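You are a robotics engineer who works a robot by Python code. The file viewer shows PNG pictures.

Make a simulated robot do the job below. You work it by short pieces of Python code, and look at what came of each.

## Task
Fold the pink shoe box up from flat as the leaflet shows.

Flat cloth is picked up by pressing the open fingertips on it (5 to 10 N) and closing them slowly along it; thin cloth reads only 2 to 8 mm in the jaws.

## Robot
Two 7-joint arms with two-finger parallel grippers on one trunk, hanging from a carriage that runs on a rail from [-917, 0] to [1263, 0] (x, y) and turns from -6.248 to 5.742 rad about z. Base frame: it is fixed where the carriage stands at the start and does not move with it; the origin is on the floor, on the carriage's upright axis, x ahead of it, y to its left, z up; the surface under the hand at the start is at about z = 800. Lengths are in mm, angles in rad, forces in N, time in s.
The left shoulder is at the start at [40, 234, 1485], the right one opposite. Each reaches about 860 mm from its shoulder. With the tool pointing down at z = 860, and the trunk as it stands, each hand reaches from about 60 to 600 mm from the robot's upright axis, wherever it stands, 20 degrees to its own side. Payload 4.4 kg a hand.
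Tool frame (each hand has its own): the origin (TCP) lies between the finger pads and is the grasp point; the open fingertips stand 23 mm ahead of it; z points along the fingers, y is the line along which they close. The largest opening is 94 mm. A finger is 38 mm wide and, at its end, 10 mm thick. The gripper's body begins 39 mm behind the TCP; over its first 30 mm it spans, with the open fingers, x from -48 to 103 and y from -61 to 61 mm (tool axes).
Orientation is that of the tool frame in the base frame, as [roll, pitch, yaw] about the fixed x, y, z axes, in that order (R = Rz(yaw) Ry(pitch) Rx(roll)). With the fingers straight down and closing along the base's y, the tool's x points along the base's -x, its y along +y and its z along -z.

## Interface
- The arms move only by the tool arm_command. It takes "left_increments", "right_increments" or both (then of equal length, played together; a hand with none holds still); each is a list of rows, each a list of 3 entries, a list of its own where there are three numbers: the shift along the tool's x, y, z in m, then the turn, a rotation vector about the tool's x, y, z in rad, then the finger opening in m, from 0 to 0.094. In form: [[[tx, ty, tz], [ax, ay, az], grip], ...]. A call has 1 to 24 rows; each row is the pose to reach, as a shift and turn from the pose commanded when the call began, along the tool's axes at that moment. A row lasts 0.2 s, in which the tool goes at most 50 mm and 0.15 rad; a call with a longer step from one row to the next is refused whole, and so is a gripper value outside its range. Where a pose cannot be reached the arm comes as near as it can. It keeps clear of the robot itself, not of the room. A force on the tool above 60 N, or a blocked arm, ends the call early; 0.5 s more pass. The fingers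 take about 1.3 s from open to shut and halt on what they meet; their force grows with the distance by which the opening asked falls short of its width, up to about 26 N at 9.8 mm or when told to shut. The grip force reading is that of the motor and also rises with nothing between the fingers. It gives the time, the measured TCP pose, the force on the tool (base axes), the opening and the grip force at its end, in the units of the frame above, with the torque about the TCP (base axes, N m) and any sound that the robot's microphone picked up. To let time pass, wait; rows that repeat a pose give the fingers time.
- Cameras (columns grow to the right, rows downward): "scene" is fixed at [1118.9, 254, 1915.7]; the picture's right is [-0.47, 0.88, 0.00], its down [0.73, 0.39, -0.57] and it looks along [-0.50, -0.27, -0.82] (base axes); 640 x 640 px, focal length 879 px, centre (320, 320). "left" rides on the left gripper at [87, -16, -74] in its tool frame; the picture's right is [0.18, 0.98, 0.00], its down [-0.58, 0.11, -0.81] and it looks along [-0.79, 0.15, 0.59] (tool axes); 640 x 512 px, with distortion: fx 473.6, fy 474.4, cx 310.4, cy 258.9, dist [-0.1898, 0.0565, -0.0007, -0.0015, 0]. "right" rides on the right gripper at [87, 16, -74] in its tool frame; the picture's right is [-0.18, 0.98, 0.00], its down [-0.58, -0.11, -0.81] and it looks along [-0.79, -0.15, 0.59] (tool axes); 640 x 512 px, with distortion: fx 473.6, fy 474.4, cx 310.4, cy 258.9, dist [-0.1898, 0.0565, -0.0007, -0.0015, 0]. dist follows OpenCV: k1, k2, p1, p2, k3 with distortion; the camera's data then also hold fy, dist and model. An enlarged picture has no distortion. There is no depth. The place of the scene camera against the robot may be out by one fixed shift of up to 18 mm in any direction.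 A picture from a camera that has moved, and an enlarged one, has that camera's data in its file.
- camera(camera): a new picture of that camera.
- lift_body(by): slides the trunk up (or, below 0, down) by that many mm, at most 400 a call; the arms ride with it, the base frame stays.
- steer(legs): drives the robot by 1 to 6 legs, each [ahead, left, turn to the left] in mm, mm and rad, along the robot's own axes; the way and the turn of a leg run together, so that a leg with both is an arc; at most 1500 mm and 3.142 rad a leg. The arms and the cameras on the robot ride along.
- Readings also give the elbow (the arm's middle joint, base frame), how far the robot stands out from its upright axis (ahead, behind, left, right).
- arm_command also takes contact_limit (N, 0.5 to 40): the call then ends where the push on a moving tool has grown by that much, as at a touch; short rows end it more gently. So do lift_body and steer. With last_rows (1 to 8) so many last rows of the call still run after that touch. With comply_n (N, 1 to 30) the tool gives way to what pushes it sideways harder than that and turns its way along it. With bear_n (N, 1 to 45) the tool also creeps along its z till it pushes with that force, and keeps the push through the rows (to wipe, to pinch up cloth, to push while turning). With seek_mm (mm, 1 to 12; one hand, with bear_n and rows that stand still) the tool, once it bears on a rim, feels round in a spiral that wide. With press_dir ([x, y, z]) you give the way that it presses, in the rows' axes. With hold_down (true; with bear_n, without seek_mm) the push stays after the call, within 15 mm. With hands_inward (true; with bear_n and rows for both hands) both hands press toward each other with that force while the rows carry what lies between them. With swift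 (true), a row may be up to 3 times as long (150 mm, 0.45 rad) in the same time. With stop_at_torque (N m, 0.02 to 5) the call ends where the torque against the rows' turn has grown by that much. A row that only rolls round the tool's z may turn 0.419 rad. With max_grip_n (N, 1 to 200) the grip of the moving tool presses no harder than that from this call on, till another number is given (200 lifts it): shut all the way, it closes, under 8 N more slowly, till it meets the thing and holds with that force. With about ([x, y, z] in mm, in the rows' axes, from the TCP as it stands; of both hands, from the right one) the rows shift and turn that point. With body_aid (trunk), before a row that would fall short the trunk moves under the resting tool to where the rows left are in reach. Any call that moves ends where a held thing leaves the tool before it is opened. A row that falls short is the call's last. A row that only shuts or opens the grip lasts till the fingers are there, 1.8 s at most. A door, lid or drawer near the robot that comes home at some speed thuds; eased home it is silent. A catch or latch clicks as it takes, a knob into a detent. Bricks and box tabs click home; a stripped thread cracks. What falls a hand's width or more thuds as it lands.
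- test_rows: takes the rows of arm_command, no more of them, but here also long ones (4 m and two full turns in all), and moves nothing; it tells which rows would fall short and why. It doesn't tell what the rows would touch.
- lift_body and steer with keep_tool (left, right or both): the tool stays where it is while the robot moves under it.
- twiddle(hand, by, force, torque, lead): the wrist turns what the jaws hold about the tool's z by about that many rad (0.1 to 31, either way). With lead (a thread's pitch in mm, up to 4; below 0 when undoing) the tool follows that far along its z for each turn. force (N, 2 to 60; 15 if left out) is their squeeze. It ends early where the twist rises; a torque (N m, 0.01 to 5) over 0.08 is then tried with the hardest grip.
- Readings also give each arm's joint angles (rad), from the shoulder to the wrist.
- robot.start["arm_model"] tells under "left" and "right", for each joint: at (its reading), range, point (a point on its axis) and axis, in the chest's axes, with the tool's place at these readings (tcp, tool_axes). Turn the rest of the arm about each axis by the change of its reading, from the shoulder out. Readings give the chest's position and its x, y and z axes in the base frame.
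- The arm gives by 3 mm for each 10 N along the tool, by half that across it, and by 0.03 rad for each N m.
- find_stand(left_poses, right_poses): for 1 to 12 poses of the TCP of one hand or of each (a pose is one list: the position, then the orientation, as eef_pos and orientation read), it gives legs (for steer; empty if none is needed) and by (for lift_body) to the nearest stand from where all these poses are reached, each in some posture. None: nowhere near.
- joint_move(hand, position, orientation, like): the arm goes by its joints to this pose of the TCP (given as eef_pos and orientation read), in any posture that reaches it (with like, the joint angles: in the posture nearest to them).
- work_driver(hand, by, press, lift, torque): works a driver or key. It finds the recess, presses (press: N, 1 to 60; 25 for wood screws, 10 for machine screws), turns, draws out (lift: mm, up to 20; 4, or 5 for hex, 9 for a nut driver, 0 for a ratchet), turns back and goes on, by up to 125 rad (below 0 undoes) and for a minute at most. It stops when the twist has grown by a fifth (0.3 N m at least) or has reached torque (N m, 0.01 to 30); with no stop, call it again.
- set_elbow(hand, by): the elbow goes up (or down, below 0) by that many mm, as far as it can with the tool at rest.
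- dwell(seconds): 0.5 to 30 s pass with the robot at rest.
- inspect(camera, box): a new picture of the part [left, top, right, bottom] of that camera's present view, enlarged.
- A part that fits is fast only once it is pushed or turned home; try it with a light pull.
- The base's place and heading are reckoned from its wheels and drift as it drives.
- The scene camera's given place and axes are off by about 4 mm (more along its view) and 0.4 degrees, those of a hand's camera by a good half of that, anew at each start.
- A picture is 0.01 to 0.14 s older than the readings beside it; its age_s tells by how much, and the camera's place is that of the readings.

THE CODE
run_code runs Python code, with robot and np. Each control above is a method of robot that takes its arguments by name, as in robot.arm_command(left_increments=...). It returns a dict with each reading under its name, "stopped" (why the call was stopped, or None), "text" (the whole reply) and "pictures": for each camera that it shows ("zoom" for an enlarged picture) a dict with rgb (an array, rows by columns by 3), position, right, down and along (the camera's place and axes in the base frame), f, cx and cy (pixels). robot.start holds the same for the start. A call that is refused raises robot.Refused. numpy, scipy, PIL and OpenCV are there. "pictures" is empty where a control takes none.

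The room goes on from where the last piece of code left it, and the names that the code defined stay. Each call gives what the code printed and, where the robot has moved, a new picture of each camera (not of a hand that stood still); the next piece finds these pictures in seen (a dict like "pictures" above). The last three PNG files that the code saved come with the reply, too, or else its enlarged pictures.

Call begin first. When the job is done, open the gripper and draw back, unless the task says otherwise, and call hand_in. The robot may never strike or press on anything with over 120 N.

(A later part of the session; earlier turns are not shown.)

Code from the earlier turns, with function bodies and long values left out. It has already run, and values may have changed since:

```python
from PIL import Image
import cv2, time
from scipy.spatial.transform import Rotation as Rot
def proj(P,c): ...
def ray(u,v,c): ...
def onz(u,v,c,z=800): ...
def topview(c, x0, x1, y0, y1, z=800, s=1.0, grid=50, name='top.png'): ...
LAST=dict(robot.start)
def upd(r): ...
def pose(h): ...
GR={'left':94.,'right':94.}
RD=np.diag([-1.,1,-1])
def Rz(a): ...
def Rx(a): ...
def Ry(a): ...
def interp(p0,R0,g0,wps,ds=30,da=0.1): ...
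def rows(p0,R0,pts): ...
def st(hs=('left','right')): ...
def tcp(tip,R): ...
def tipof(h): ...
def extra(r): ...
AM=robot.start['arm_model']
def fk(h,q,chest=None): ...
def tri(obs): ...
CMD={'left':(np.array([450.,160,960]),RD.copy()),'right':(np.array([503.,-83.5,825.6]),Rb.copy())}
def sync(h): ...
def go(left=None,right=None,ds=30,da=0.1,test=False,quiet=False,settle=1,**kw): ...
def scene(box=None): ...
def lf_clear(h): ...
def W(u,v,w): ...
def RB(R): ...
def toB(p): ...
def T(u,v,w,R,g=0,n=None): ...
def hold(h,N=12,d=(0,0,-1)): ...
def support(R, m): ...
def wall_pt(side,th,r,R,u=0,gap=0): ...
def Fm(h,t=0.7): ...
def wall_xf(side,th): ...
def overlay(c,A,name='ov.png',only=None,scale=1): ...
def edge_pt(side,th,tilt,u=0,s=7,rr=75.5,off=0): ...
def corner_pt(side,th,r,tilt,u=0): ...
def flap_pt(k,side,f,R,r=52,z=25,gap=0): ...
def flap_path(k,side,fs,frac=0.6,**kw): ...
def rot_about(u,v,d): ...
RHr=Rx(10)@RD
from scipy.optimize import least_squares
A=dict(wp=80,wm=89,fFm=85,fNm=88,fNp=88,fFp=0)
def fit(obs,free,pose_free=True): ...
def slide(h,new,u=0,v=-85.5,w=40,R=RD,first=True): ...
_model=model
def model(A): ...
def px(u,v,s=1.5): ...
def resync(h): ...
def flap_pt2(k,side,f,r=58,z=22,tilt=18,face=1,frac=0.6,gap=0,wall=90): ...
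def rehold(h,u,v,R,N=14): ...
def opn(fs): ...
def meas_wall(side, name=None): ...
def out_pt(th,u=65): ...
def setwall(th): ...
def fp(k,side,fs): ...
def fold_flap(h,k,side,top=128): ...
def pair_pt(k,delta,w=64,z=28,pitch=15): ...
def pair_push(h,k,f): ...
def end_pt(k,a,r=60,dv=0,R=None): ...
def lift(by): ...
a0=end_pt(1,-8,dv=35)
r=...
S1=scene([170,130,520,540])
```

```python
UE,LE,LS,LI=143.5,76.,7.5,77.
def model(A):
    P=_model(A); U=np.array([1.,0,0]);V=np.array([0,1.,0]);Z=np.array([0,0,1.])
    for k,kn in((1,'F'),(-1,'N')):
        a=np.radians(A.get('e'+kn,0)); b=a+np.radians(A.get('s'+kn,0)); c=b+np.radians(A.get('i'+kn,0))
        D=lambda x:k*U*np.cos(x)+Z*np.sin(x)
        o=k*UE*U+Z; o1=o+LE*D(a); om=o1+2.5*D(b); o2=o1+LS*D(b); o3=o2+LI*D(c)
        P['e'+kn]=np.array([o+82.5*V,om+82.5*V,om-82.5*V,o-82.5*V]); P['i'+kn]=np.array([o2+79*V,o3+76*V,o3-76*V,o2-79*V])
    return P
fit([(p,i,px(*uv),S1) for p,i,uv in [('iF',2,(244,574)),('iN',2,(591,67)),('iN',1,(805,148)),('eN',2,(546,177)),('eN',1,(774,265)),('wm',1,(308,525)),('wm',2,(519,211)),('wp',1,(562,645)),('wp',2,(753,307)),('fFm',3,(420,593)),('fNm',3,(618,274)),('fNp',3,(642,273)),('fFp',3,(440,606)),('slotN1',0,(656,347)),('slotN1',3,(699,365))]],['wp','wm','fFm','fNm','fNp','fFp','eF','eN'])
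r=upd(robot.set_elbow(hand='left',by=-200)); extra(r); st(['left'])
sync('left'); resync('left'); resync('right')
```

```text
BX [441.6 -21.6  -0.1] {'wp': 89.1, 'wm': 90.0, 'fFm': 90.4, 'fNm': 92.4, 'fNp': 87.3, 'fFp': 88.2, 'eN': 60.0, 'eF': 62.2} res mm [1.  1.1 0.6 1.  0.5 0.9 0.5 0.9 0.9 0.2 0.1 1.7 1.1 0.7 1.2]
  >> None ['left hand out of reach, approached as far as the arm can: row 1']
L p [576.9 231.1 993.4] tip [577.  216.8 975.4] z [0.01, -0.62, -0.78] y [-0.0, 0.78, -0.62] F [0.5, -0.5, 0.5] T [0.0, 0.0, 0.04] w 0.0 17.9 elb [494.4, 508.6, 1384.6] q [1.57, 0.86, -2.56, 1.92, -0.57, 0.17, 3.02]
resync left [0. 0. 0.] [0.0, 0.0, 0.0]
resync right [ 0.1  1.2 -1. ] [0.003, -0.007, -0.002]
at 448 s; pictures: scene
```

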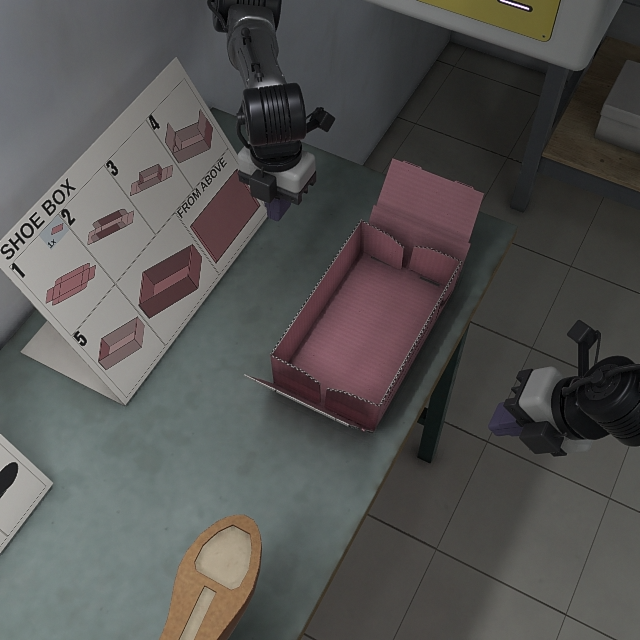

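```python
def ik(h,p,R,q0,w=0.05,chest=None):
    rng=np.array(AM[h]['range']); q0=np.clip(q0,rng[:,0]+1e-3,rng[:,1]-1e-3); mid=rng.mean(1); half=(rng[:,1]-rng[:,0])/2
    def res(q):
        pp,RR,_=fk(h,q,chest); return np.concatenate([(pp-p),200*Rot.from_matrix(RR@R.T).as_rotvec(),w*20*(q-q0),1.5*((q-mid)/half)**6])
    s=least_squares(res,q0,bounds=(rng[:,0],rng[:,1])); return s.x,np.linalg.norm(s.fun[:6])
DU={'left':-2.,'right':0.}
def chain(a,psi,s):
    # contact point on the inner panel's outer face, as (outward distance, height)
    a_,p_=np.radians(a),np.radians(psi); b=a_+np.radians(min(psi*0.55,90)); c=a_+p_
    D=lambda x:np.array([np.cos(x),np.sin(x)])
    return np.array([UE,1.])+LE*D(a_)+LS*D(b)+s*D(c)+1.2*np.array([np.sin(c),-np.cos(c)])
def roll_pt(h,k,yaw,a,psi,s,gap,v=0,du=0,dz=0):
    o,z=chain(a,psi,s); d=a+psi   # d: direction of the panel, 90 = upright, 180 = level
    off=np.interp(d,[90,150,180,210,270],[9.5,8.5,5,0.8,0])  # pad face lies this far outward of the contact
    dzz=np.interp(d,[90,135,180,225,270],[-1.5,-0.8,0,-0.5,-1])
    return T(k*(o+off+gap/2+du)+DU[h],v,z+dzz+dz,Rz(yaw)@RD,gap)
for h,k,yaw,q0 in (('left',1,-90,[0.6,0.2,-1.2,1.3,0.6,-1.4,0]),('left',1,90,[0.6,0.2,-1.2,1.3,0.6,-1.4,2]),('left',-1,-90,[0.2,0.3,-1.5,1.8,0,-1.5,0]),('left',-1,90,[0.2,0.3,-1.5,1.8,0,-1.5,2.5]),('right',-1,90,[-0.3,0.3,-0.8,1.8,0,-1.5,0]),('right',-1,-90,[-0.3,0.3,-0.8,1.8,0,-1.5,2])):
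    print(h,k,yaw); q=np.array(q0,float)
    for a,psi,s,g in ((55,0,58,70),(90,30,58,70),(90,90,55,70),(90,180,54,10)):
        p,R,_=roll_pt(h,k,yaw,a,psi,s,g); q,e=ik(h,p,R,q); print('  ',p,np.round(q,2).tolist(),round(e,1),fk(h,q)[2][3])
```

```text
left 1 -90
   [709.8 -21.9 937.7] [0.83, 0.08, -1.28, 1.16, 0.82, -1.44, -0.56] 0.0 [ 519.8  236.7 1162.6]
   [597.1 -21.8 957. ] [0.78, 0.23, -1.42, 1.62, 0.8, -1.55, -0.23] 0.0 [ 500.3  289.3 1147.6]
   [562.4 -21.7 906.1] [0.72, 0.23, -1.51, 1.59, 0.74, -1.45, -0.19] 0.0 [ 482.3  289.  1130.6]
   [579.4 -21.7 845. ] [0.68, 0.17, -1.54, 1.34, 0.72, -1.29, -0.29] 0.0 [ 473.3  266.3 1119.5]
left 1 90
   [709.8 -21.9 937.7] [0.69, 0.02, -1.01, 1.16, 0.58, -1.56, 2.44] 0.0 [ 487.3  215.8 1130.4]
   [597.1 -21.8 957. ] [0.48, 0.12, -1.02, 1.62, 0.47, -1.76, 2.62] 0.0 [ 422.9  252.7 1083.8]
   [562.4 -21.7 906.1] [0.32, 0.1, -0.98, 1.59, 0.32, -1.69, 2.55] 0.0 [ 372.8  244.5 1059.6]
   [579.4 -21.7 845. ] [0.3, 0.03, -0.92, 1.34, 0.25, -1.51, 2.44] 0.0 [ 365.8  220.6 1057.1]
left -1 -90
   [169.5 -21.3 937.7] [-0.24, 0.26, -1.55, 2.09, -0.24, -1.82, -0.09] 0.0 [ 149.5  301.3 1050.3]
   [282.2 -21.4 957. ] [-0.26, 0.17, -1.19, 2.15, -0.19, -1.89, -0.45] 0.0 [ 150.7  268.7 1045.5]
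   [316.8 -21.5 906.1] [-0.26, 0.15, -1.07, 1.99, -0.16, -1.74, -0.53] 0.0 [ 156.5  262.5 1043.6]
   [299.8 -21.5 845. ] [-0.28, 0.16, -1.07, 1.82, -0.17, -1.55, -0.5] 0.0 [ 148.3  265.7 1045.8]
left -1 90
   [169.5 -21.3 937.7] [-0.64, 0.18, -1.17, 2.09, -0.51, -1.65, 2.63] 0.0 [  24.6  271.8 1101.7]
   [282.2 -21.4 957. ] [-0.6, -0.03, -0.9, 2.15, -0.48, -1.75, 2.27] 0.0 [  43.1  199.6 1089.5]
   [316.8 -21.5 906.1] [-0.52, -0.05, -0.79, 1.99, -0.4, -1.63, 2.24] 0.0 [  69.1  191.8 1076. ]
   [299.8 -21.5 845. ] [-0.52, -0.03, -0.77, 1.82, -0.37, -1.45, 2.31] 0.0 [  70.5  201.6 1074.3]
right -1 90
   [171.5 -21.3 937.7] [-0.53, 0.33, -1.25, 2.18, -0.4, -1.68, -0.38] 0.0 [  62.3 -329.5 1091.3]
   [284.2 -21.4 957. ] [-0.5, 0.16, -0.94, 2.24, -0.32, -1.8, -0.74] 0.0 [  74.2 -267.9 1073. ]
   [318.8 -21.5 906.1] [-0.46, 0.12, -0.82, 2.08, -0.26, -1.67, -0.8] 0.0 [  90.4 -255.5 1064.7]
   [301.8 -21.5 845. ] [-0.46, 0.14, -0.82, 1.9, -0.25, -1.48, -0.74] 0.0 [  90.  -263.7 1065.4]
right -1 -90
   [171.5 -21.3 937.7] [-0.79, 0.21, -0.98, 2.18, -0.54, -1.54, 2.48] 0.0 [ -15.2 -287.1 1136.9]
   [284.2 -21.4 957. ] [-0.66, 0.02, -0.79, 2.24, -0.44, -1.72, 2.19] 0.0 [  25.6 -220.5 1099.8]
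   [318.8 -21.5 906.1] [-0.57, -0.0, -0.7, 2.08, -0.36, -1.62, 2.17] 0.0 [  54.7 -213.6 1082.1]
   [301.8 -21.5 845. ] [-0.57, 0.03, -0.68, 1.9, -0.33, -1.43, 2.23] 0.0 [  56.4 -224.5 1080.7]
at 448 s; pictures: none, as the robot has not moved
```

```python
def jm(h,p,R,q0):
    q,e=ik(h,np.array(p,float),R,np.array(q0,float)); print(np.round(q,2).tolist(),e)
    r=upd(robot.joint_move(hand=h,position=[float(x) for x in p],orientation=Rot.from_matrix(R).as_euler('xyz').tolist(),like=q.tolist())); extra(r)
    CMD[h]=(np.array(p,float),R); st([h])
jm('left',[570,230,1000],Rz(-90)@RD,[0.5,0.4,-0.9,1.7,0.6,-1.6,-0.7])
resync('left')
go(right=[T(-25,-10,140,RHr,0),T(-25,-10,7,RHr)],quiet=True)
hold('right',15)
a0=roll_pt('left',1,-90,52,0,60,70)
go(left=[([a0[0][0],120,1000],a0[1],70),(a0[0]+[0,0,60],a0[1],70),a0]+[roll_pt('left',1,-90,*x) for x in ((90,30,58,70),(90,90,55,70),(90,130,55,50),(90,180,54,10))],test=True)
```

```text
[0.45, 0.82, -0.96, 2.06, 0.83, -1.61, -0.58] 0.003993604475809962
L p [ 570.2  230.5 1000. ] tip [570.2 230.5 977. ] z [0.0, -0.0, -1.0] y [1.0, -0.0, 0.0] F [-0.3, 0.6, 0.1] T [-0.04, -0.02, -0.01] w 0.0 17.3 elb [374.0, 492.8, 1170.0] q [0.46, 0.82, -0.97, 2.06, 0.83, -1.6, -0.58]
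resync left [ 0.4  0.3 -0.1] [-0.002, -0.001, -0.004]
R p [413.5 -38.4 825.4] tip [413.5 -34.4 802.8] z [0.0, 0.17, -0.98] y [0.0, 0.98, 0.17] F [-2.7, -1.1, 13.7] T [-0.08, 0.07, -0.03] w 0.1 20.8 elb [170.5, -277.9, 1045.8] q [-0.24, 0.17, -0.7, 1.78, 0.11, -1.37, 0.7]
   err [-3.1 -2.8  0. ] [0.001, -0.002, 0.0]
every row is in reach
at 457 s; pictures: scene, right, left
```

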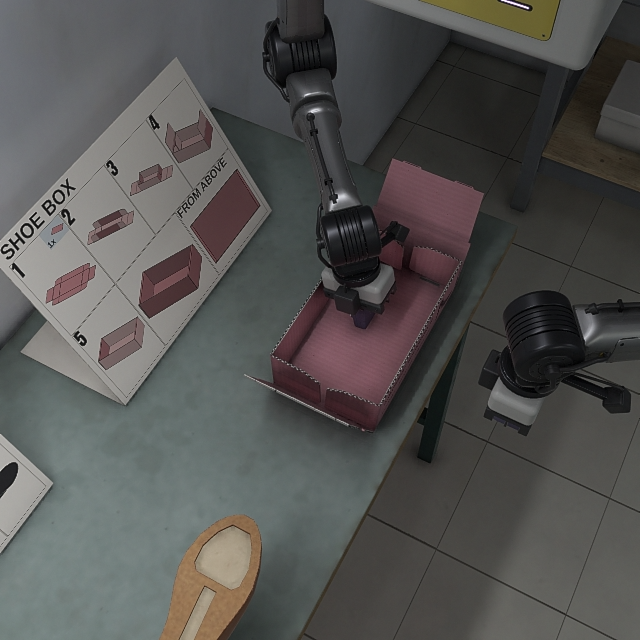

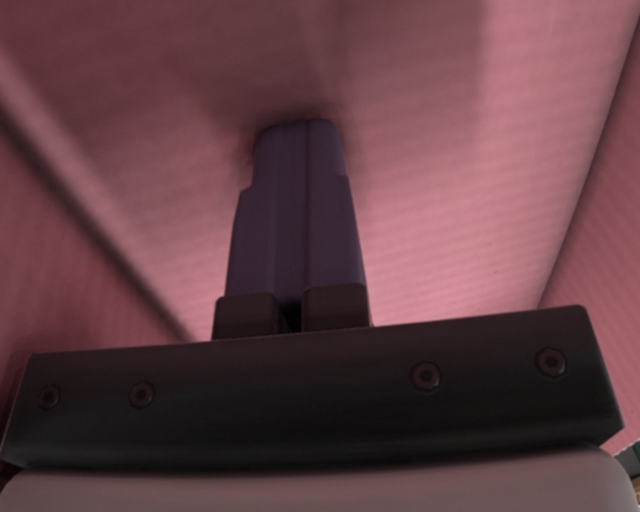

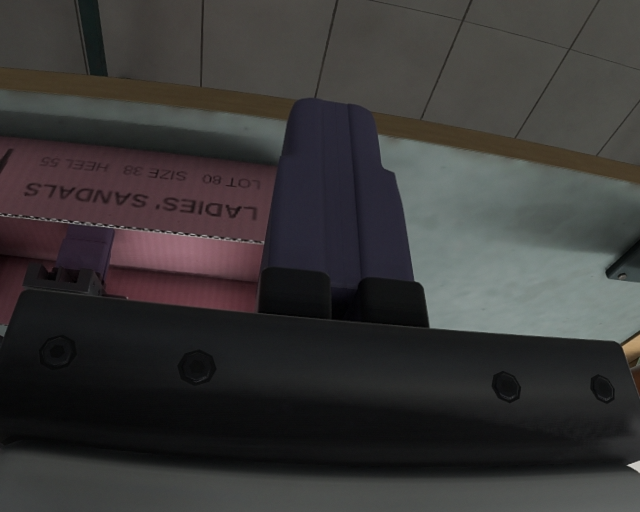

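```python
a0=roll_pt('left',1,-90,47,0,60,70)
go(left=[([a0[0][0],130,1010],a0[1],70),([a0[0][0],a0[0][1],1010],a0[1],70),a0],quiet=True)
def RP(*x,**kw): return roll_pt('left',K,-90,*x,**kw)
K=1
r=go(left=[RP(a,max(0,(a-60)*0.95),59,70) for a in range(52,91,4)]+[RP(90,30,59,70)],ds=10,contact_limit=8)
if not r['stopped']: r=go(left=[RP(90,p,58,70) for p in (38,46,54,62)],ds=10,contact_limit=6)
A.update(eF=90,sF=34,iF=28)
S1=scene([220,260,460,500]); overlay(S1,A,'ov1.png',scale=1.2)
overlay(robot.camera(camera='left')['pictures']['left'],A,'ov2.png',only=('eF','iF','wp'))
```

```text
L p [597.2 -22.2 957.2] tip [597.2 -22.2 934.2] z [0.0, 0.0, -1.0] y [1.0, -0.0, 0.0] F [3.1, 1.5, 0.4] T [0.06, -0.02, -0.01] w 69.3 0.1 elb [454.8, 270.6, 1107.6] q [0.59, 0.18, -1.18, 1.62, 0.61, -1.69, -0.39]
   err [ 0.6 -0.4 -0.7] [0.002, -0.002, -0.001]
L p [573.1 -21.5 932.8] tip [573.1 -21.5 909.8] z [0.0, 0.0, -1.0] y [1.0, -0.0, 0.0] F [2.1, 0.7, 1.4] T [0.03, 0.07, 0.01] w 69.4 0.1 elb [438.7, 275.0, 1097.2] q [0.54, 0.19, -1.22, 1.63, 0.57, -1.65, -0.37]
   err [ 1.5  0.2 -1.2] [0.001, -0.001, -0.001]
at 469 s; pictures: scene, left, ov1.png, ov2.png
```

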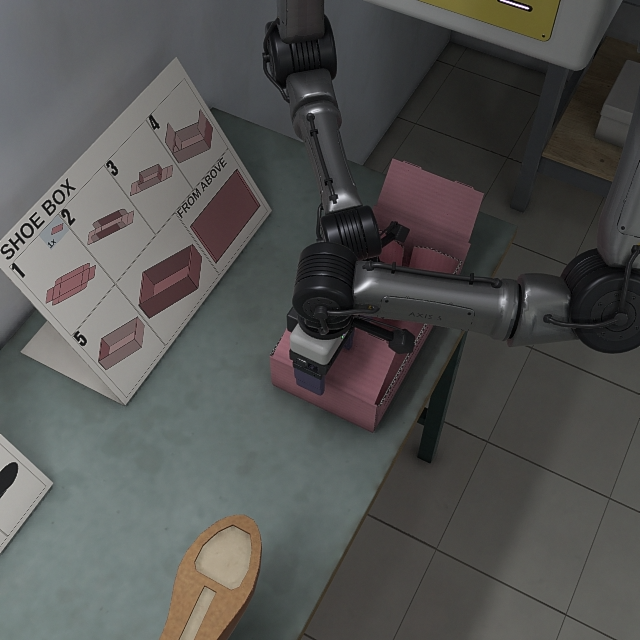

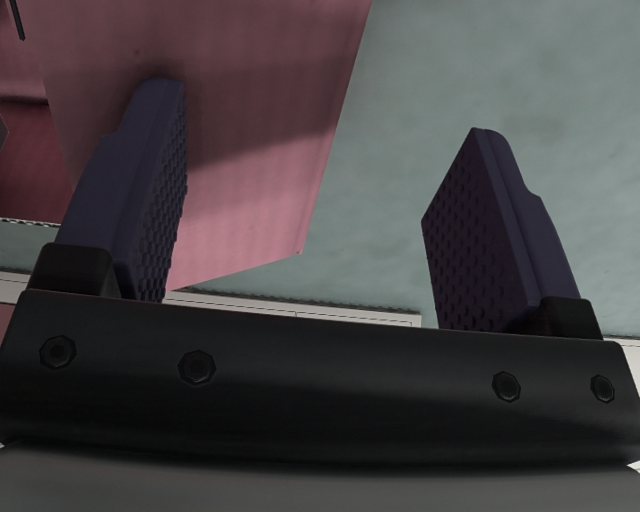

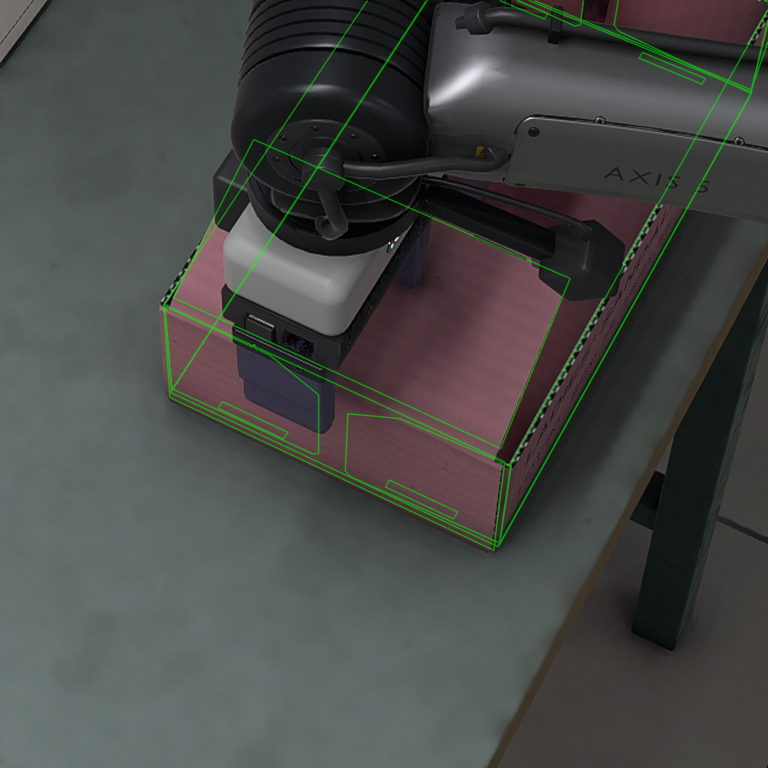

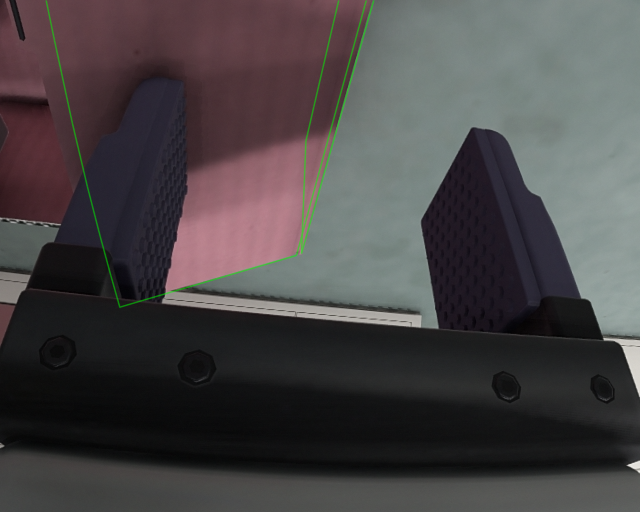

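```python
DU['left']=-1.
def gap_for(psi,s,margin): 
    o,z=chain(90,psi,s); off=np.interp(90+psi,[90,150,180,210,270],[9.5,8.5,5,0.8,0]); return UE+1.2+margin-(o+off)
r=go(left=[RP(90,p,57,70) for p in (70,78,86,94,102,110,116)],ds=10,contact_limit=7)
print([ (p,round(gap_for(p,56,0),1)) for p in range(110,181,10)])
A.update(eF=90,sF=64,iF=52)
S1=scene([220,260,460,500]); overlay(S1,A,'ov1.png',scale=1.2)
overlay(robot.camera(camera='left')['pictures']['left'],A,'ov2.png',only=('eF','iF','wp'))
```

```text
L p [561.6 -22.9 881.2] tip [561.5 -22.9 858.2] z [-0.0, 0.0, -1.0] y [1.0, -0.0, -0.0] F [-1.1, -0.9, 2.2] T [-0.06, 0.07, 0.04] w 69.9 0.5 elb [426.9, 272.6, 1085.0] q [0.49, 0.18, -1.25, 1.51, 0.52, -1.52, -0.4]
   err [-0.4 -1.2  2.1] [0.0, 0.004, -0.001]
[(110, np.float64(58.6)), (120, np.float64(56.3)), (130, np.float64(51.3)), (140, np.float64(44.9)), (150, np.float64(37.3)), (160, np.float64(28.7)), (170, np.float64(19.5)), (180, np.float64(9.9))]
at 471 s; pictures: scene, left, ov1.png, ov2.png
```

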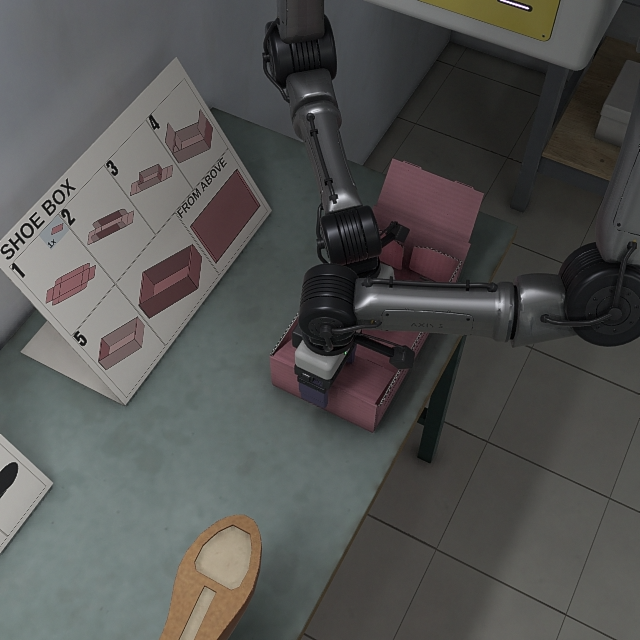

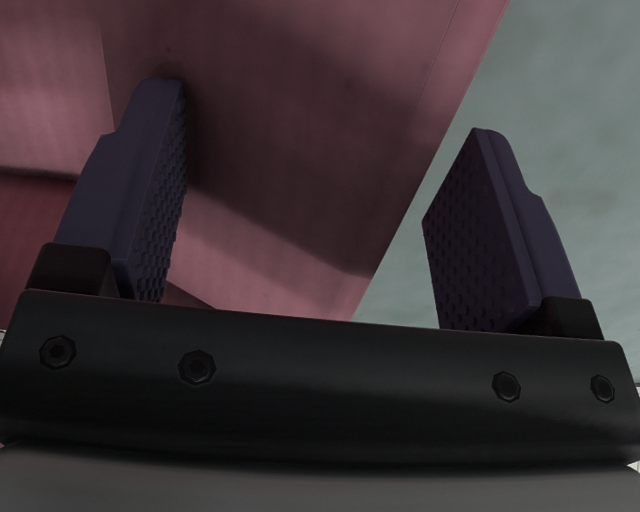

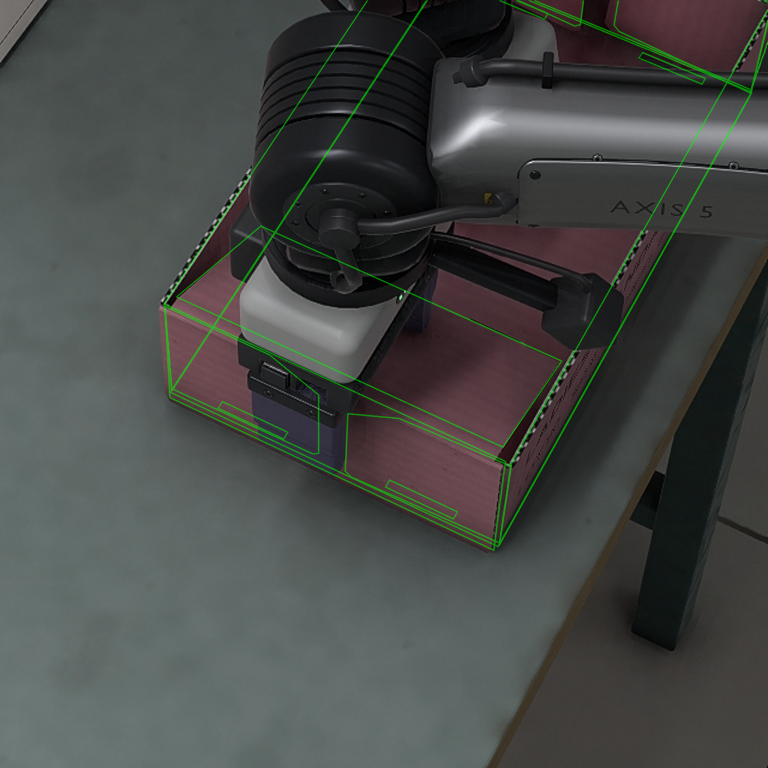

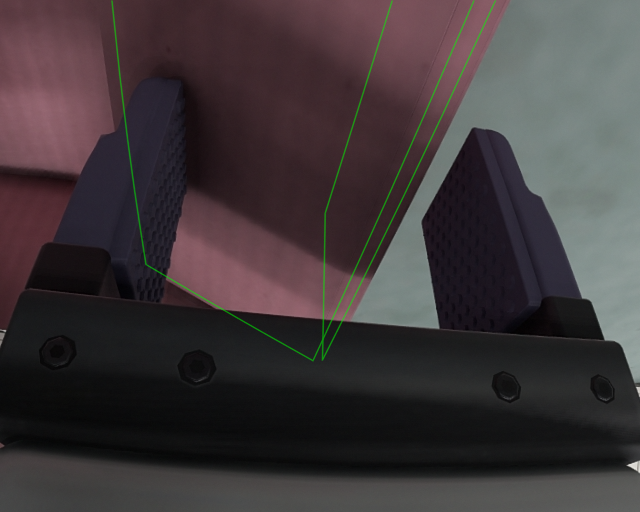

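```python
def show(psi):
    A.update({'e'+KN:90,'s'+KN:min(psi*0.55,90),'i'+KN:psi-min(psi*0.55,90)})
    overlay(robot.camera(camera='left')['pictures']['left'],A,'ov2.png',only=('e'+KN,'i'+KN,'slot'+KN))
KN='F'
for p,m in ((122,8),(128,4.5),(134,2.5),(140,1.5),(146,1.2),(152,1.0)):
    r=go(left=[RP(90,p,56,gap_for(p,56,m))+(3,)],contact_limit=10,quiet=True)
    print(p,round(gap_for(p,56,m),1),LAST['left_gripper_width'],LAST['left_gripper_force'],LAST['left_ft_force'],toB(tipof('left')),LAST['right_ft_force'])
    if r['stopped']: break
show(p)
S1=scene([220,260,460,500])
```

```text
122 63.5 63.9 0.3 [0.8, -0.8, 1.4] [119.8  -0.8  51.5] [-3.2, -1.8, 13.9]
128 56.9 57.0 0.3 [-0.9, 0.6, 3.0] [119.2   0.   45.9] [-2.0, -1.1, 14.3]
134 51.4 51.7 0.9 [-2.2, -0.9, 2.0] [118.8   0.8  41.4] [-1.3, -1.0, 13.5]
140 46.4 46.5 0.7 [-1.4, 0.3, 2.0] [120.7  -0.4  34.7] [-2.8, -0.8, 14.4]
146 41.6 42.2 1.1 [-1.5, 0.0, 2.4] [124.3  -0.2  32.7] [-2.7, -1.6, 14.8]
152 36.6 37.2 0.8 [-1.1, 0.2, 1.7] [125.3   0.7  28.6] [-2.2, -0.6, 13.8]
at 477 s; pictures: scene, left, ov2.png
```

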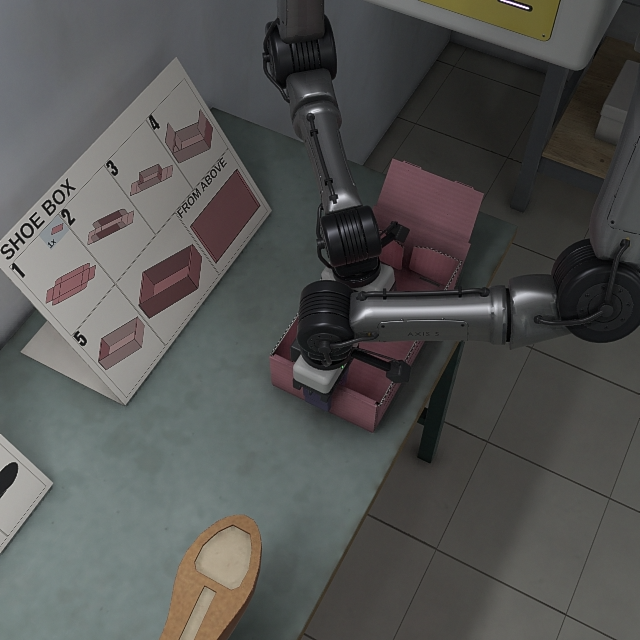

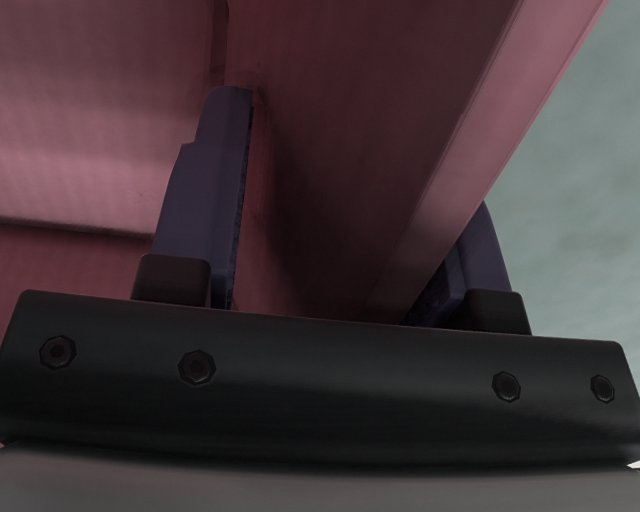

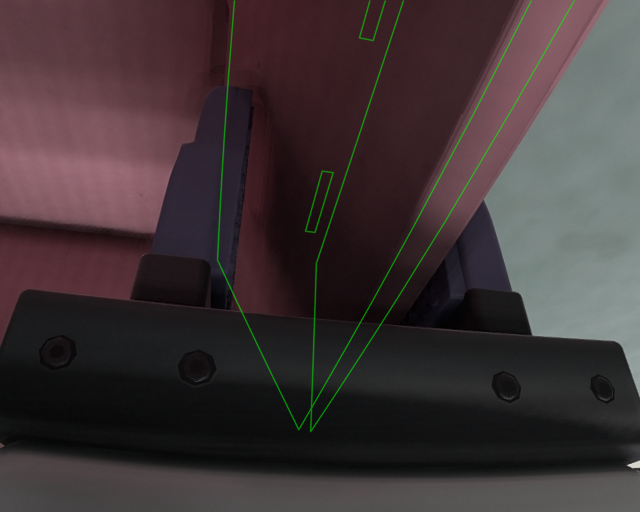

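```python
for p,m in ((158,1),(163,1),(168,1),(172,1),(176,1),(180,1)):
    r=go(left=[RP(90,p,54,gap_for(p,54,m))+(3,)],contact_limit=12,quiet=True)
    print(p,round(gap_for(p,54,m),1),LAST['left_gripper_width'],LAST['left_gripper_force'],LAST['left_ft_force'],toB(tipof('left')),LAST['right_ft_force'])
    if r['stopped']: break
show(p)
S1=scene([220,260,460,500])
```

```text
158 30.7 31.9 0.9 [-2.5, -0.8, 0.0] [128.2  -0.3  27.1] [-1.7, 0.0, 13.7]
163 26.4 28.0 3.6 [-6.7, 1.9, 6.0] [128.2  -0.3  26.7] [-1.1, -1.5, 13.8]
168 21.9 25.4 7.8 [-10.5, 2.9, 11.1] [128.8  -0.9  27.3] [0.3, -2.2, 13.5]
172 18.3 24.7 14.4 [-13.3, 2.7, 13.8] [129.1  -1.1  27.1] [1.7, -1.5, 14.0]
176 14.6 23.7 23.3 [-16.7, 2.6, 17.6] [129.7  -1.7  27.8] [3.6, -2.7, 16.1]
  >> stopped in row 4 (left hand): the force on the tool changed by as much as was asked; the commanded pose now lies on the row's line, as far along as the tool got ["stopped in row 4 (left hand): the force on the tool changed by as much as was asked; the commanded pose now lies on the row's line, as far along as the tool got"]
180 10.9 21.6 24.4 [-1.1, 0.6, -1.1] [134.5  -1.   27.9] [3.3, -1.1, 12.4]
at 485 s; pictures: scene, left, ov2.png
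```

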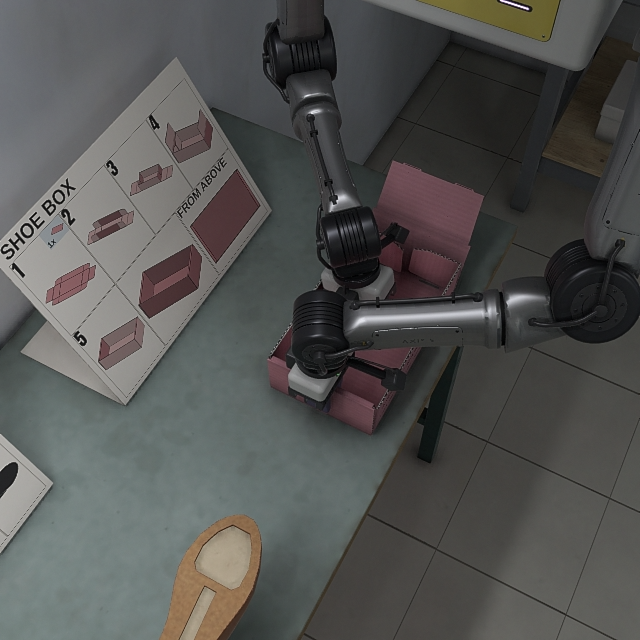

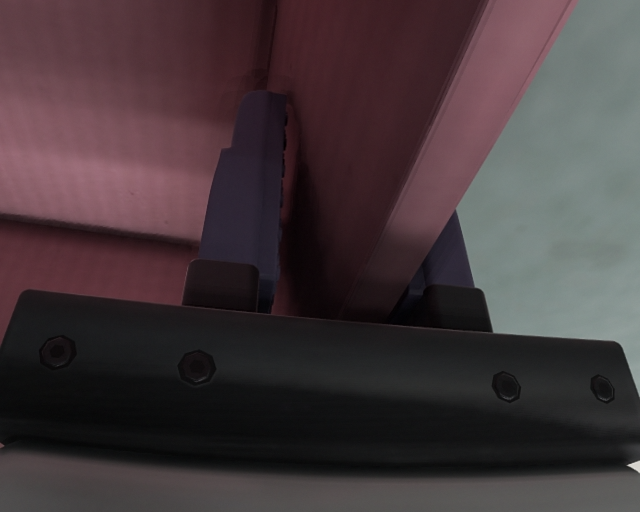

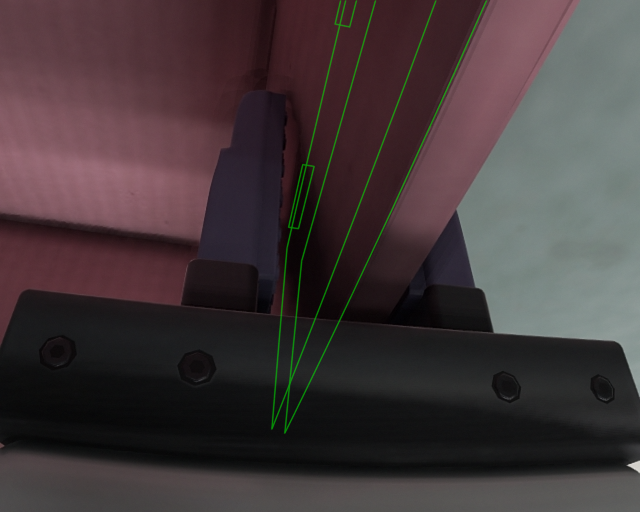

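```python
r=robot.inspect(camera='left',box=[180,0,380,160]); Image.fromarray(r['pictures']['zoom']['rgb']).save('a.png')
r=robot.inspect(camera='right',box=[120,160,560,400]); Image.fromarray(r['pictures']['zoom']['rgb']).save('b.png')
S1=scene([250,330,400,450]); Image.fromarray(S1['rgb']).save('c.png')
print(Fm('left',1)); st(); print(toB(tipof('left')),CMD['left'][0])
```

```text
[ 0.2  0.9 -1.2]
L p [577.1 -22.8 850.9] tip [576.3 -22.7 827.9] z [-0.04, 0.0, -1.0] y [1.0, -0.01, -0.04] F [0.2, 0.9, -1.2] T [-0.09, 0.38, -0.01] w 21.3 24.0 elb [424.8, 254.4, 1087.1] q [0.5, 0.13, -1.24, 1.35, 0.55, -1.44, -0.47]
R p [416.  -37.5 826.1] tip [416.2 -33.4 803.5] z [0.01, 0.18, -0.98] y [0.0, 0.98, 0.18] F [1.5, -1.1, 13.5] T [-0.07, 0.04, -0.01] w 0.1 20.6 elb [173.0, -275.7, 1041.7] q [-0.24, 0.17, -0.69, 1.78, 0.1, -1.37, 0.7]
[134.6  -1.   27.9] [579.  -21.7 845.3]
at 486 s; pictures: scene, a.png, b.png, c.png
```

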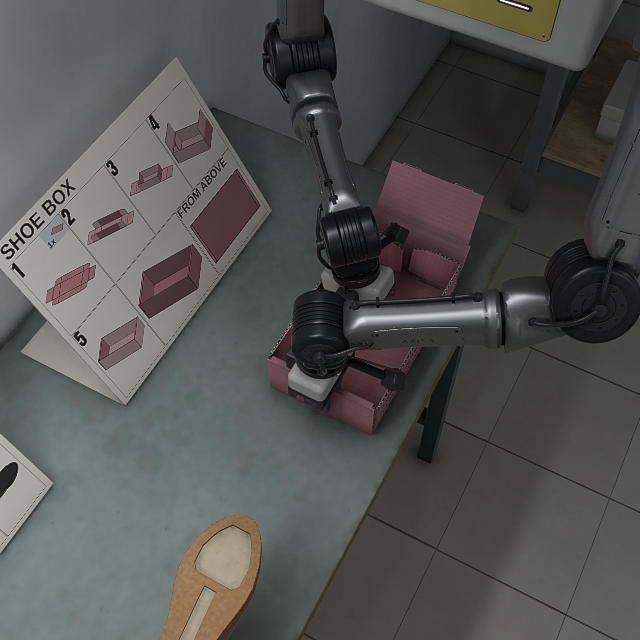

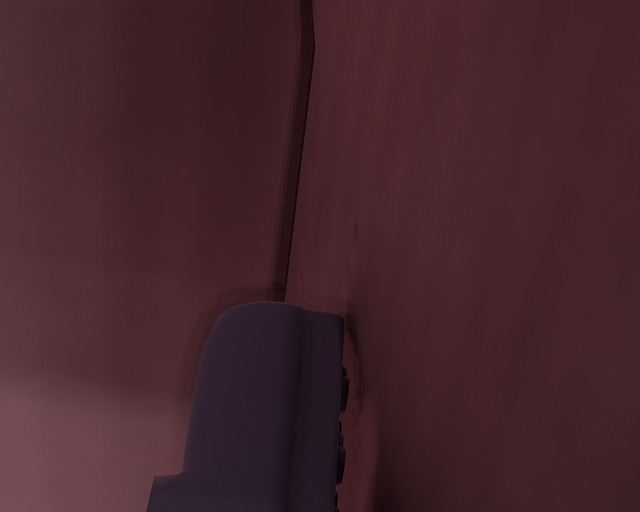

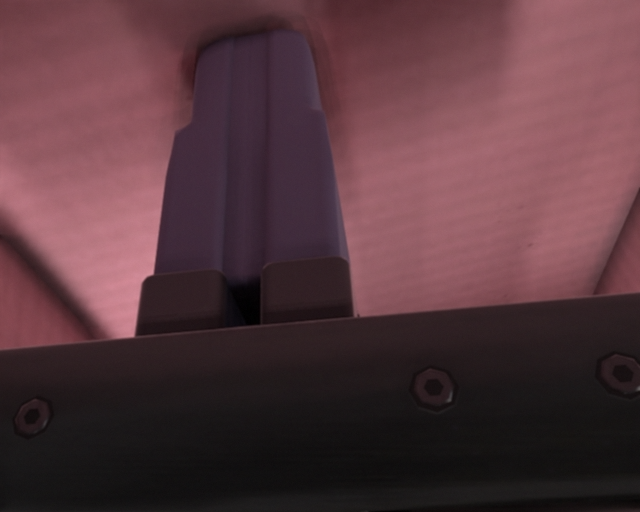

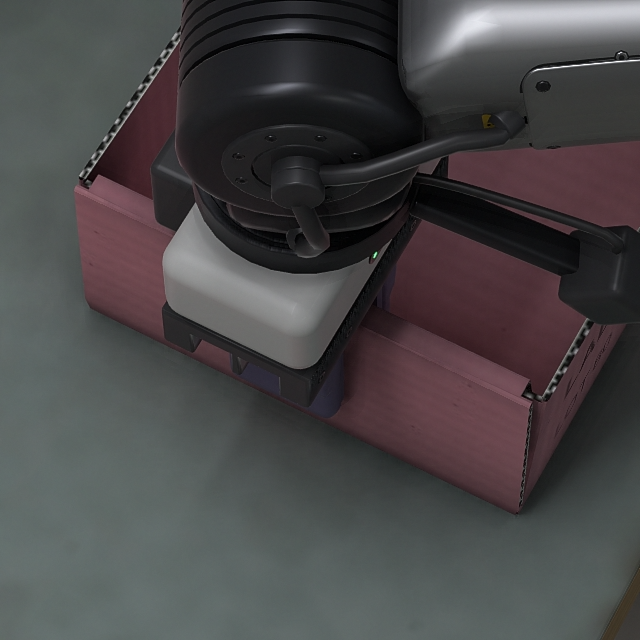

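```python
def sq_pose(k,tau,uo,g_act,g_cmd,zo=27.5,zc=74):
    # outer pad plane passes through (uo, zc); its tip is at height zo
    t=np.radians(tau); ut=uo+(zc-zo)*np.tan(t)
    c=np.array([ut,zo])-g_act/2*np.array([np.cos(t),np.sin(t)])
    return T(k*c[0],0,c[1],Ry(-k*tau)@Rz(-90)@RD,g_cmd)
print(sq_pose(1,8,146,40,40)[1][:,2])
p,R=pose('left'); CMD['left']=(p,Rot.from_rotvec([0,-0.012,0]).as_matrix()@R); GR['left']=11
go(left=[(p,None,30,2)],quiet=True); print(LAST['left_gripper_width'],LAST['left_ft_force'])
go(left=[sq_pose(1,0,148,37,37,zo=28)+(3,)]); 
resync('left')
go(left=[sq_pose(1,8,148,43,43,zo=28.5)+(4,)],contact_limit=8)
robot.inspect(camera='left',box=[130,0,450,256])
```

```text
[ 0.1 -0.  -1. ]
30.5 [-0.5, 0.5, -0.1]
L p [570.1 -22.5 850.8] tip [570.1 -22.6 827.8] z [-0.0, -0.0, -1.0] y [1.0, 0.0, -0.0] F [-0.3, -0.2, -0.2] T [-0.01, 0.0, 0.01] w 37.4 0.0 elb [420.9, 258.3, 1084.7] q [0.48, 0.14, -1.25, 1.39, 0.51, -1.43, -0.44]
   err [-1.  -0.8 -0.2] [-0.004, 0.002, 0.004]
resync left [-1.3 -0.8 -0.2] [-0.004, 0.004, 0.001]
L p [570.5 -21.1 849.3] tip [573.7 -21.1 826.5] z [0.14, 0.0, -0.99] y [0.99, 0.0, 0.14] F [0.5, -0.5, 0.4] T [0.02, 0.06, -0.01] w 42.8 0.9 elb [413.6, 270.5, 1076.7] q [0.47, 0.17, -1.29, 1.44, 0.37, -1.38, -0.37]
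   err [-1.   0.6  1. ] [0.001, 0.001, 0.001]
at 491 s; pictures: scene, left, 421_zoom.png
```

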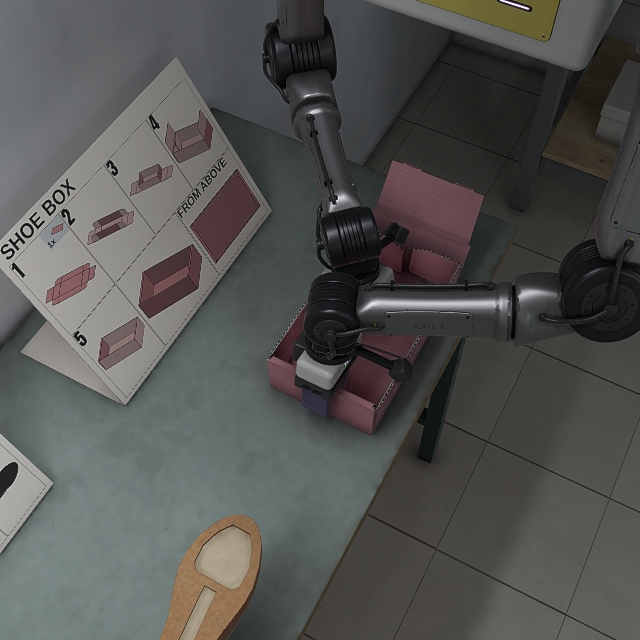

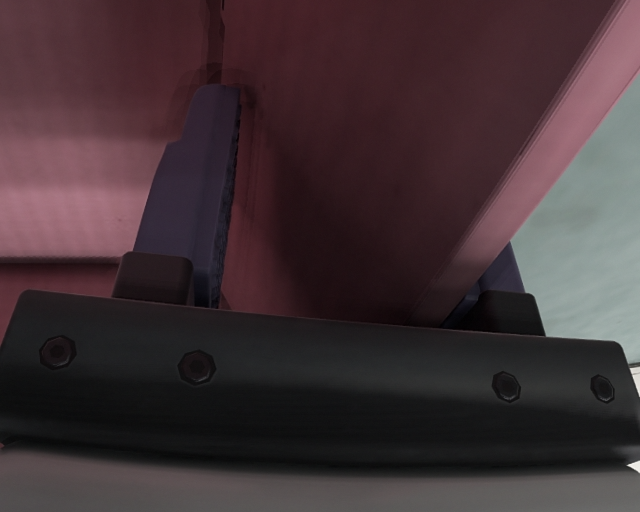

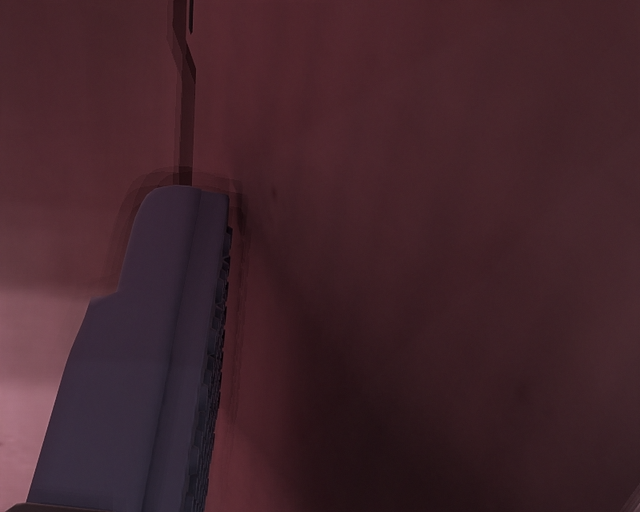

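```python
def squeeze(k,tau,uo,zo,gs,lag0=0.5):
    lag=lag0
    for g in gs:
        r=go(left=[sq_pose(k,tau,uo,g+lag,g,zo=zo)+(3,)],quiet=True,settle=2)
        F=RB(np.eye(3)).T@np.array(LAST['left_ft_force']); w=LAST['left_gripper_width']
        print('cmd',g,'w',w,'gripF',LAST['left_gripper_force'],'F',F,'T',LAST['left_ft_torque'],'tip',toB(tipof('left')),'uo',round(uo,1),'zo',round(zo,1),'R',LAST['right_ft_force'])
        if r['stopped']: break
        newlag=w-g
        uo+=np.clip(k*F[0]*0.25,-2,2)+ (newlag-lag)/2*(1 if abs(F[0])>2 else 0)*0
        zo+=np.clip((F[2]-1)*0.2,-0.5,1.5) if F[2]>2 else 0
        lag=max(newlag,0)+(1.0 if newlag>1.5 else 0)
        if 'click' in r['text'].lower(): print('CLICK'); 
    return uo,zo
uo,zo=squeeze(1,8,147,28.5,[39,35,31,27,23.5])
robot.inspect(camera='left',box=[130,0,450,256])
```

```text
cmd 39 w 39.2 gripF 1.0 F [-0.2 -0.2  0.3] T [0.02, 0.07, -0.04] tip [132.7   0.9  24.5] uo 147 zo 28.5 R [1.2, -0.5, 15.5]
cmd 35 w 34.9 gripF 0.6 F [-0.3 -0.3  0.5] T [0.01, 0.02, -0.01] tip [137.5  -1.   25.1] uo 147.0 zo 28.5 R [1.4, -0.3, 15.2]
cmd 31 w 32.2 gripF 3.1 F [-1.5  1.1  0.8] T [-0.1, 0.2, -0.03] tip [135.2   0.4  26.2] uo 146.9 zo 28.5 R [1.9, -0.9, 14.2]
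cmd 27 w 29.8 gripF 6.1 F [-2.9  1.1  2. ] T [-0.1, 0.48, -0.05] tip [137.2  -0.1  26.7] uo 146.5 zo 28.5 R [3.0, -0.5, 14.6]
cmd 23.5 w 27.8 gripF 9.6 F [-2.9  0.1 -0.6] T [0.14, 0.55, -0.18] tip [137.1  -0.1  26.9] uo 145.8 zo 28.5 R [2.9, -0.8, 15.3]
at 499 s; pictures: scene, left, 428_zoom.png
```

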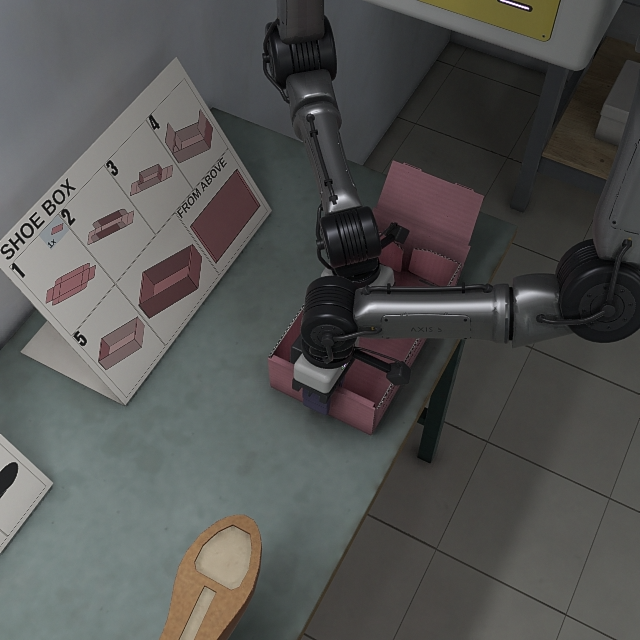

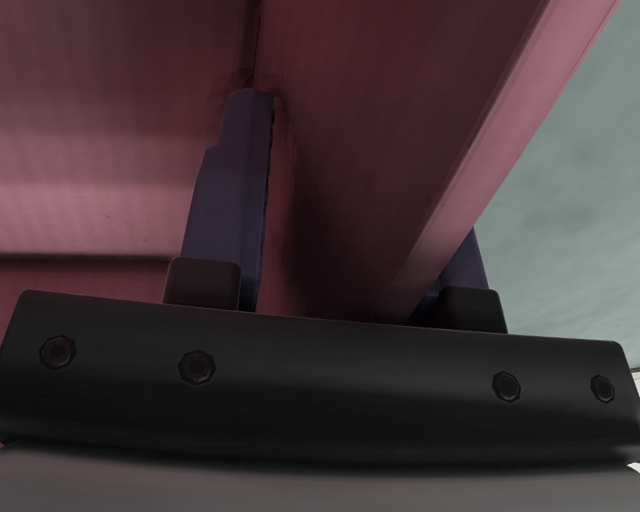

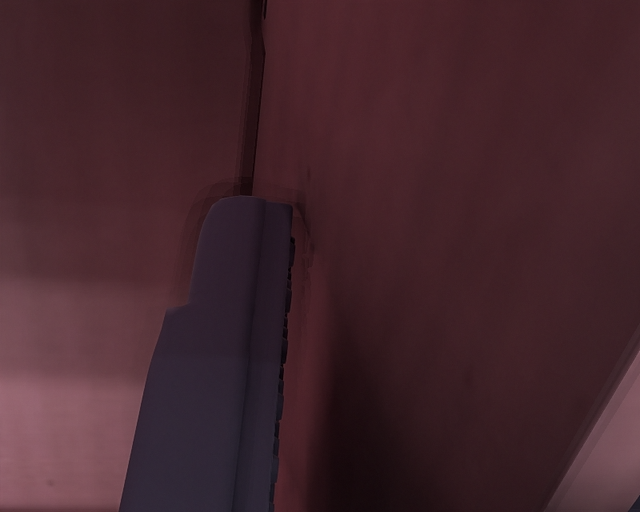

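```python
uo,zo=squeeze(1,8,uo,zo,[20,16.5,13],lag0=5.3)
robot.inspect(camera='left',box=[130,0,450,256])
```

```text
cmd 20 w 23.7 gripF 12.6 F [ 1.3 -0.4  0.7] T [-0.04, 0.85, -0.09] tip [138.    1.5  25.8] uo 145.0 zo 28.5 R [1.2, 0.0, 14.2]
cmd 16.5 w 21.1 gripF 13.2 F [-0.5 -0.1 -0.7] T [-0.04, 0.84, -0.17] tip [138.7   0.5  28.2] uo 145.4 zo 28.5 R [2.1, -0.3, 14.9]
cmd 13 w 17.8 gripF 12.2 F [-3.3  0.9  1. ] T [-0.01, 0.67, -0.01] tip [141.3   1.   26.4] uo 145.2 zo 28.5 R [2.4, -0.6, 16.2]
at 503 s; pictures: scene, left, 433_zoom.png
```

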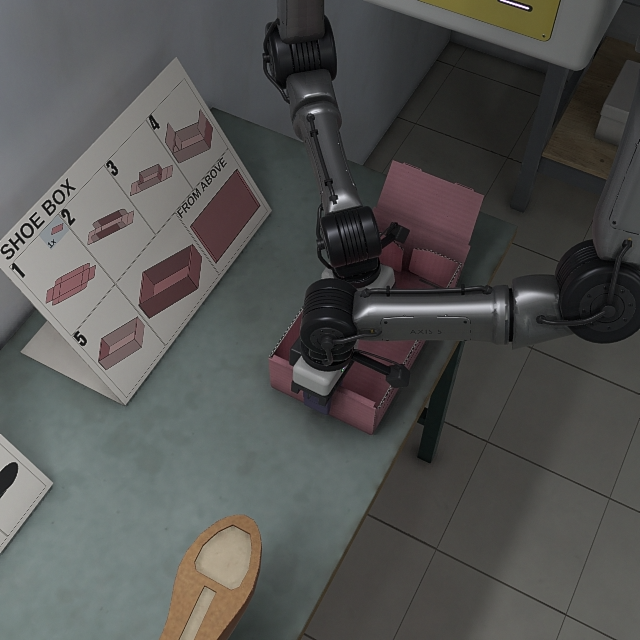

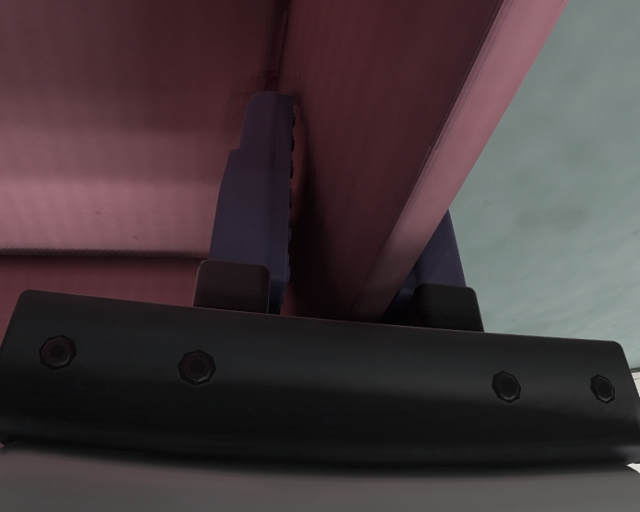

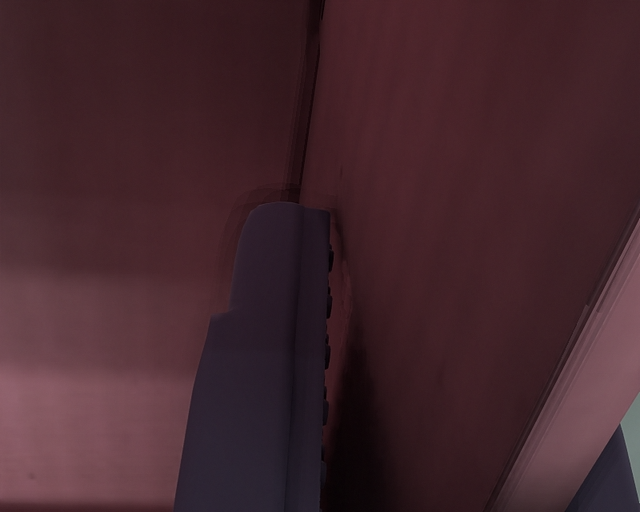

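```python
uo,zo=squeeze(1,8,uo,zo,[9.5,6],lag0=5.3)
robot.inspect(camera='left',box=[130,0,450,256])
```

```text
cmd 9.5 w 14.8 gripF 11.8 F [-1.1  0.6 -0.2] T [0.04, 0.56, 0.0] tip [141.6   0.4  27.1] uo 144.4 zo 28.5 R [0.3, -0.5, 15.1]
cmd 6 w 14.1 gripF 17.5 F [-2.9  3.3  0.7] T [-0.08, 0.95, -0.03] tip [141.5  -0.2  27.1] uo 144.1 zo 28.5 R [0.4, -1.2, 14.9]
at 506 s; pictures: scene, left, 437_zoom.png
```

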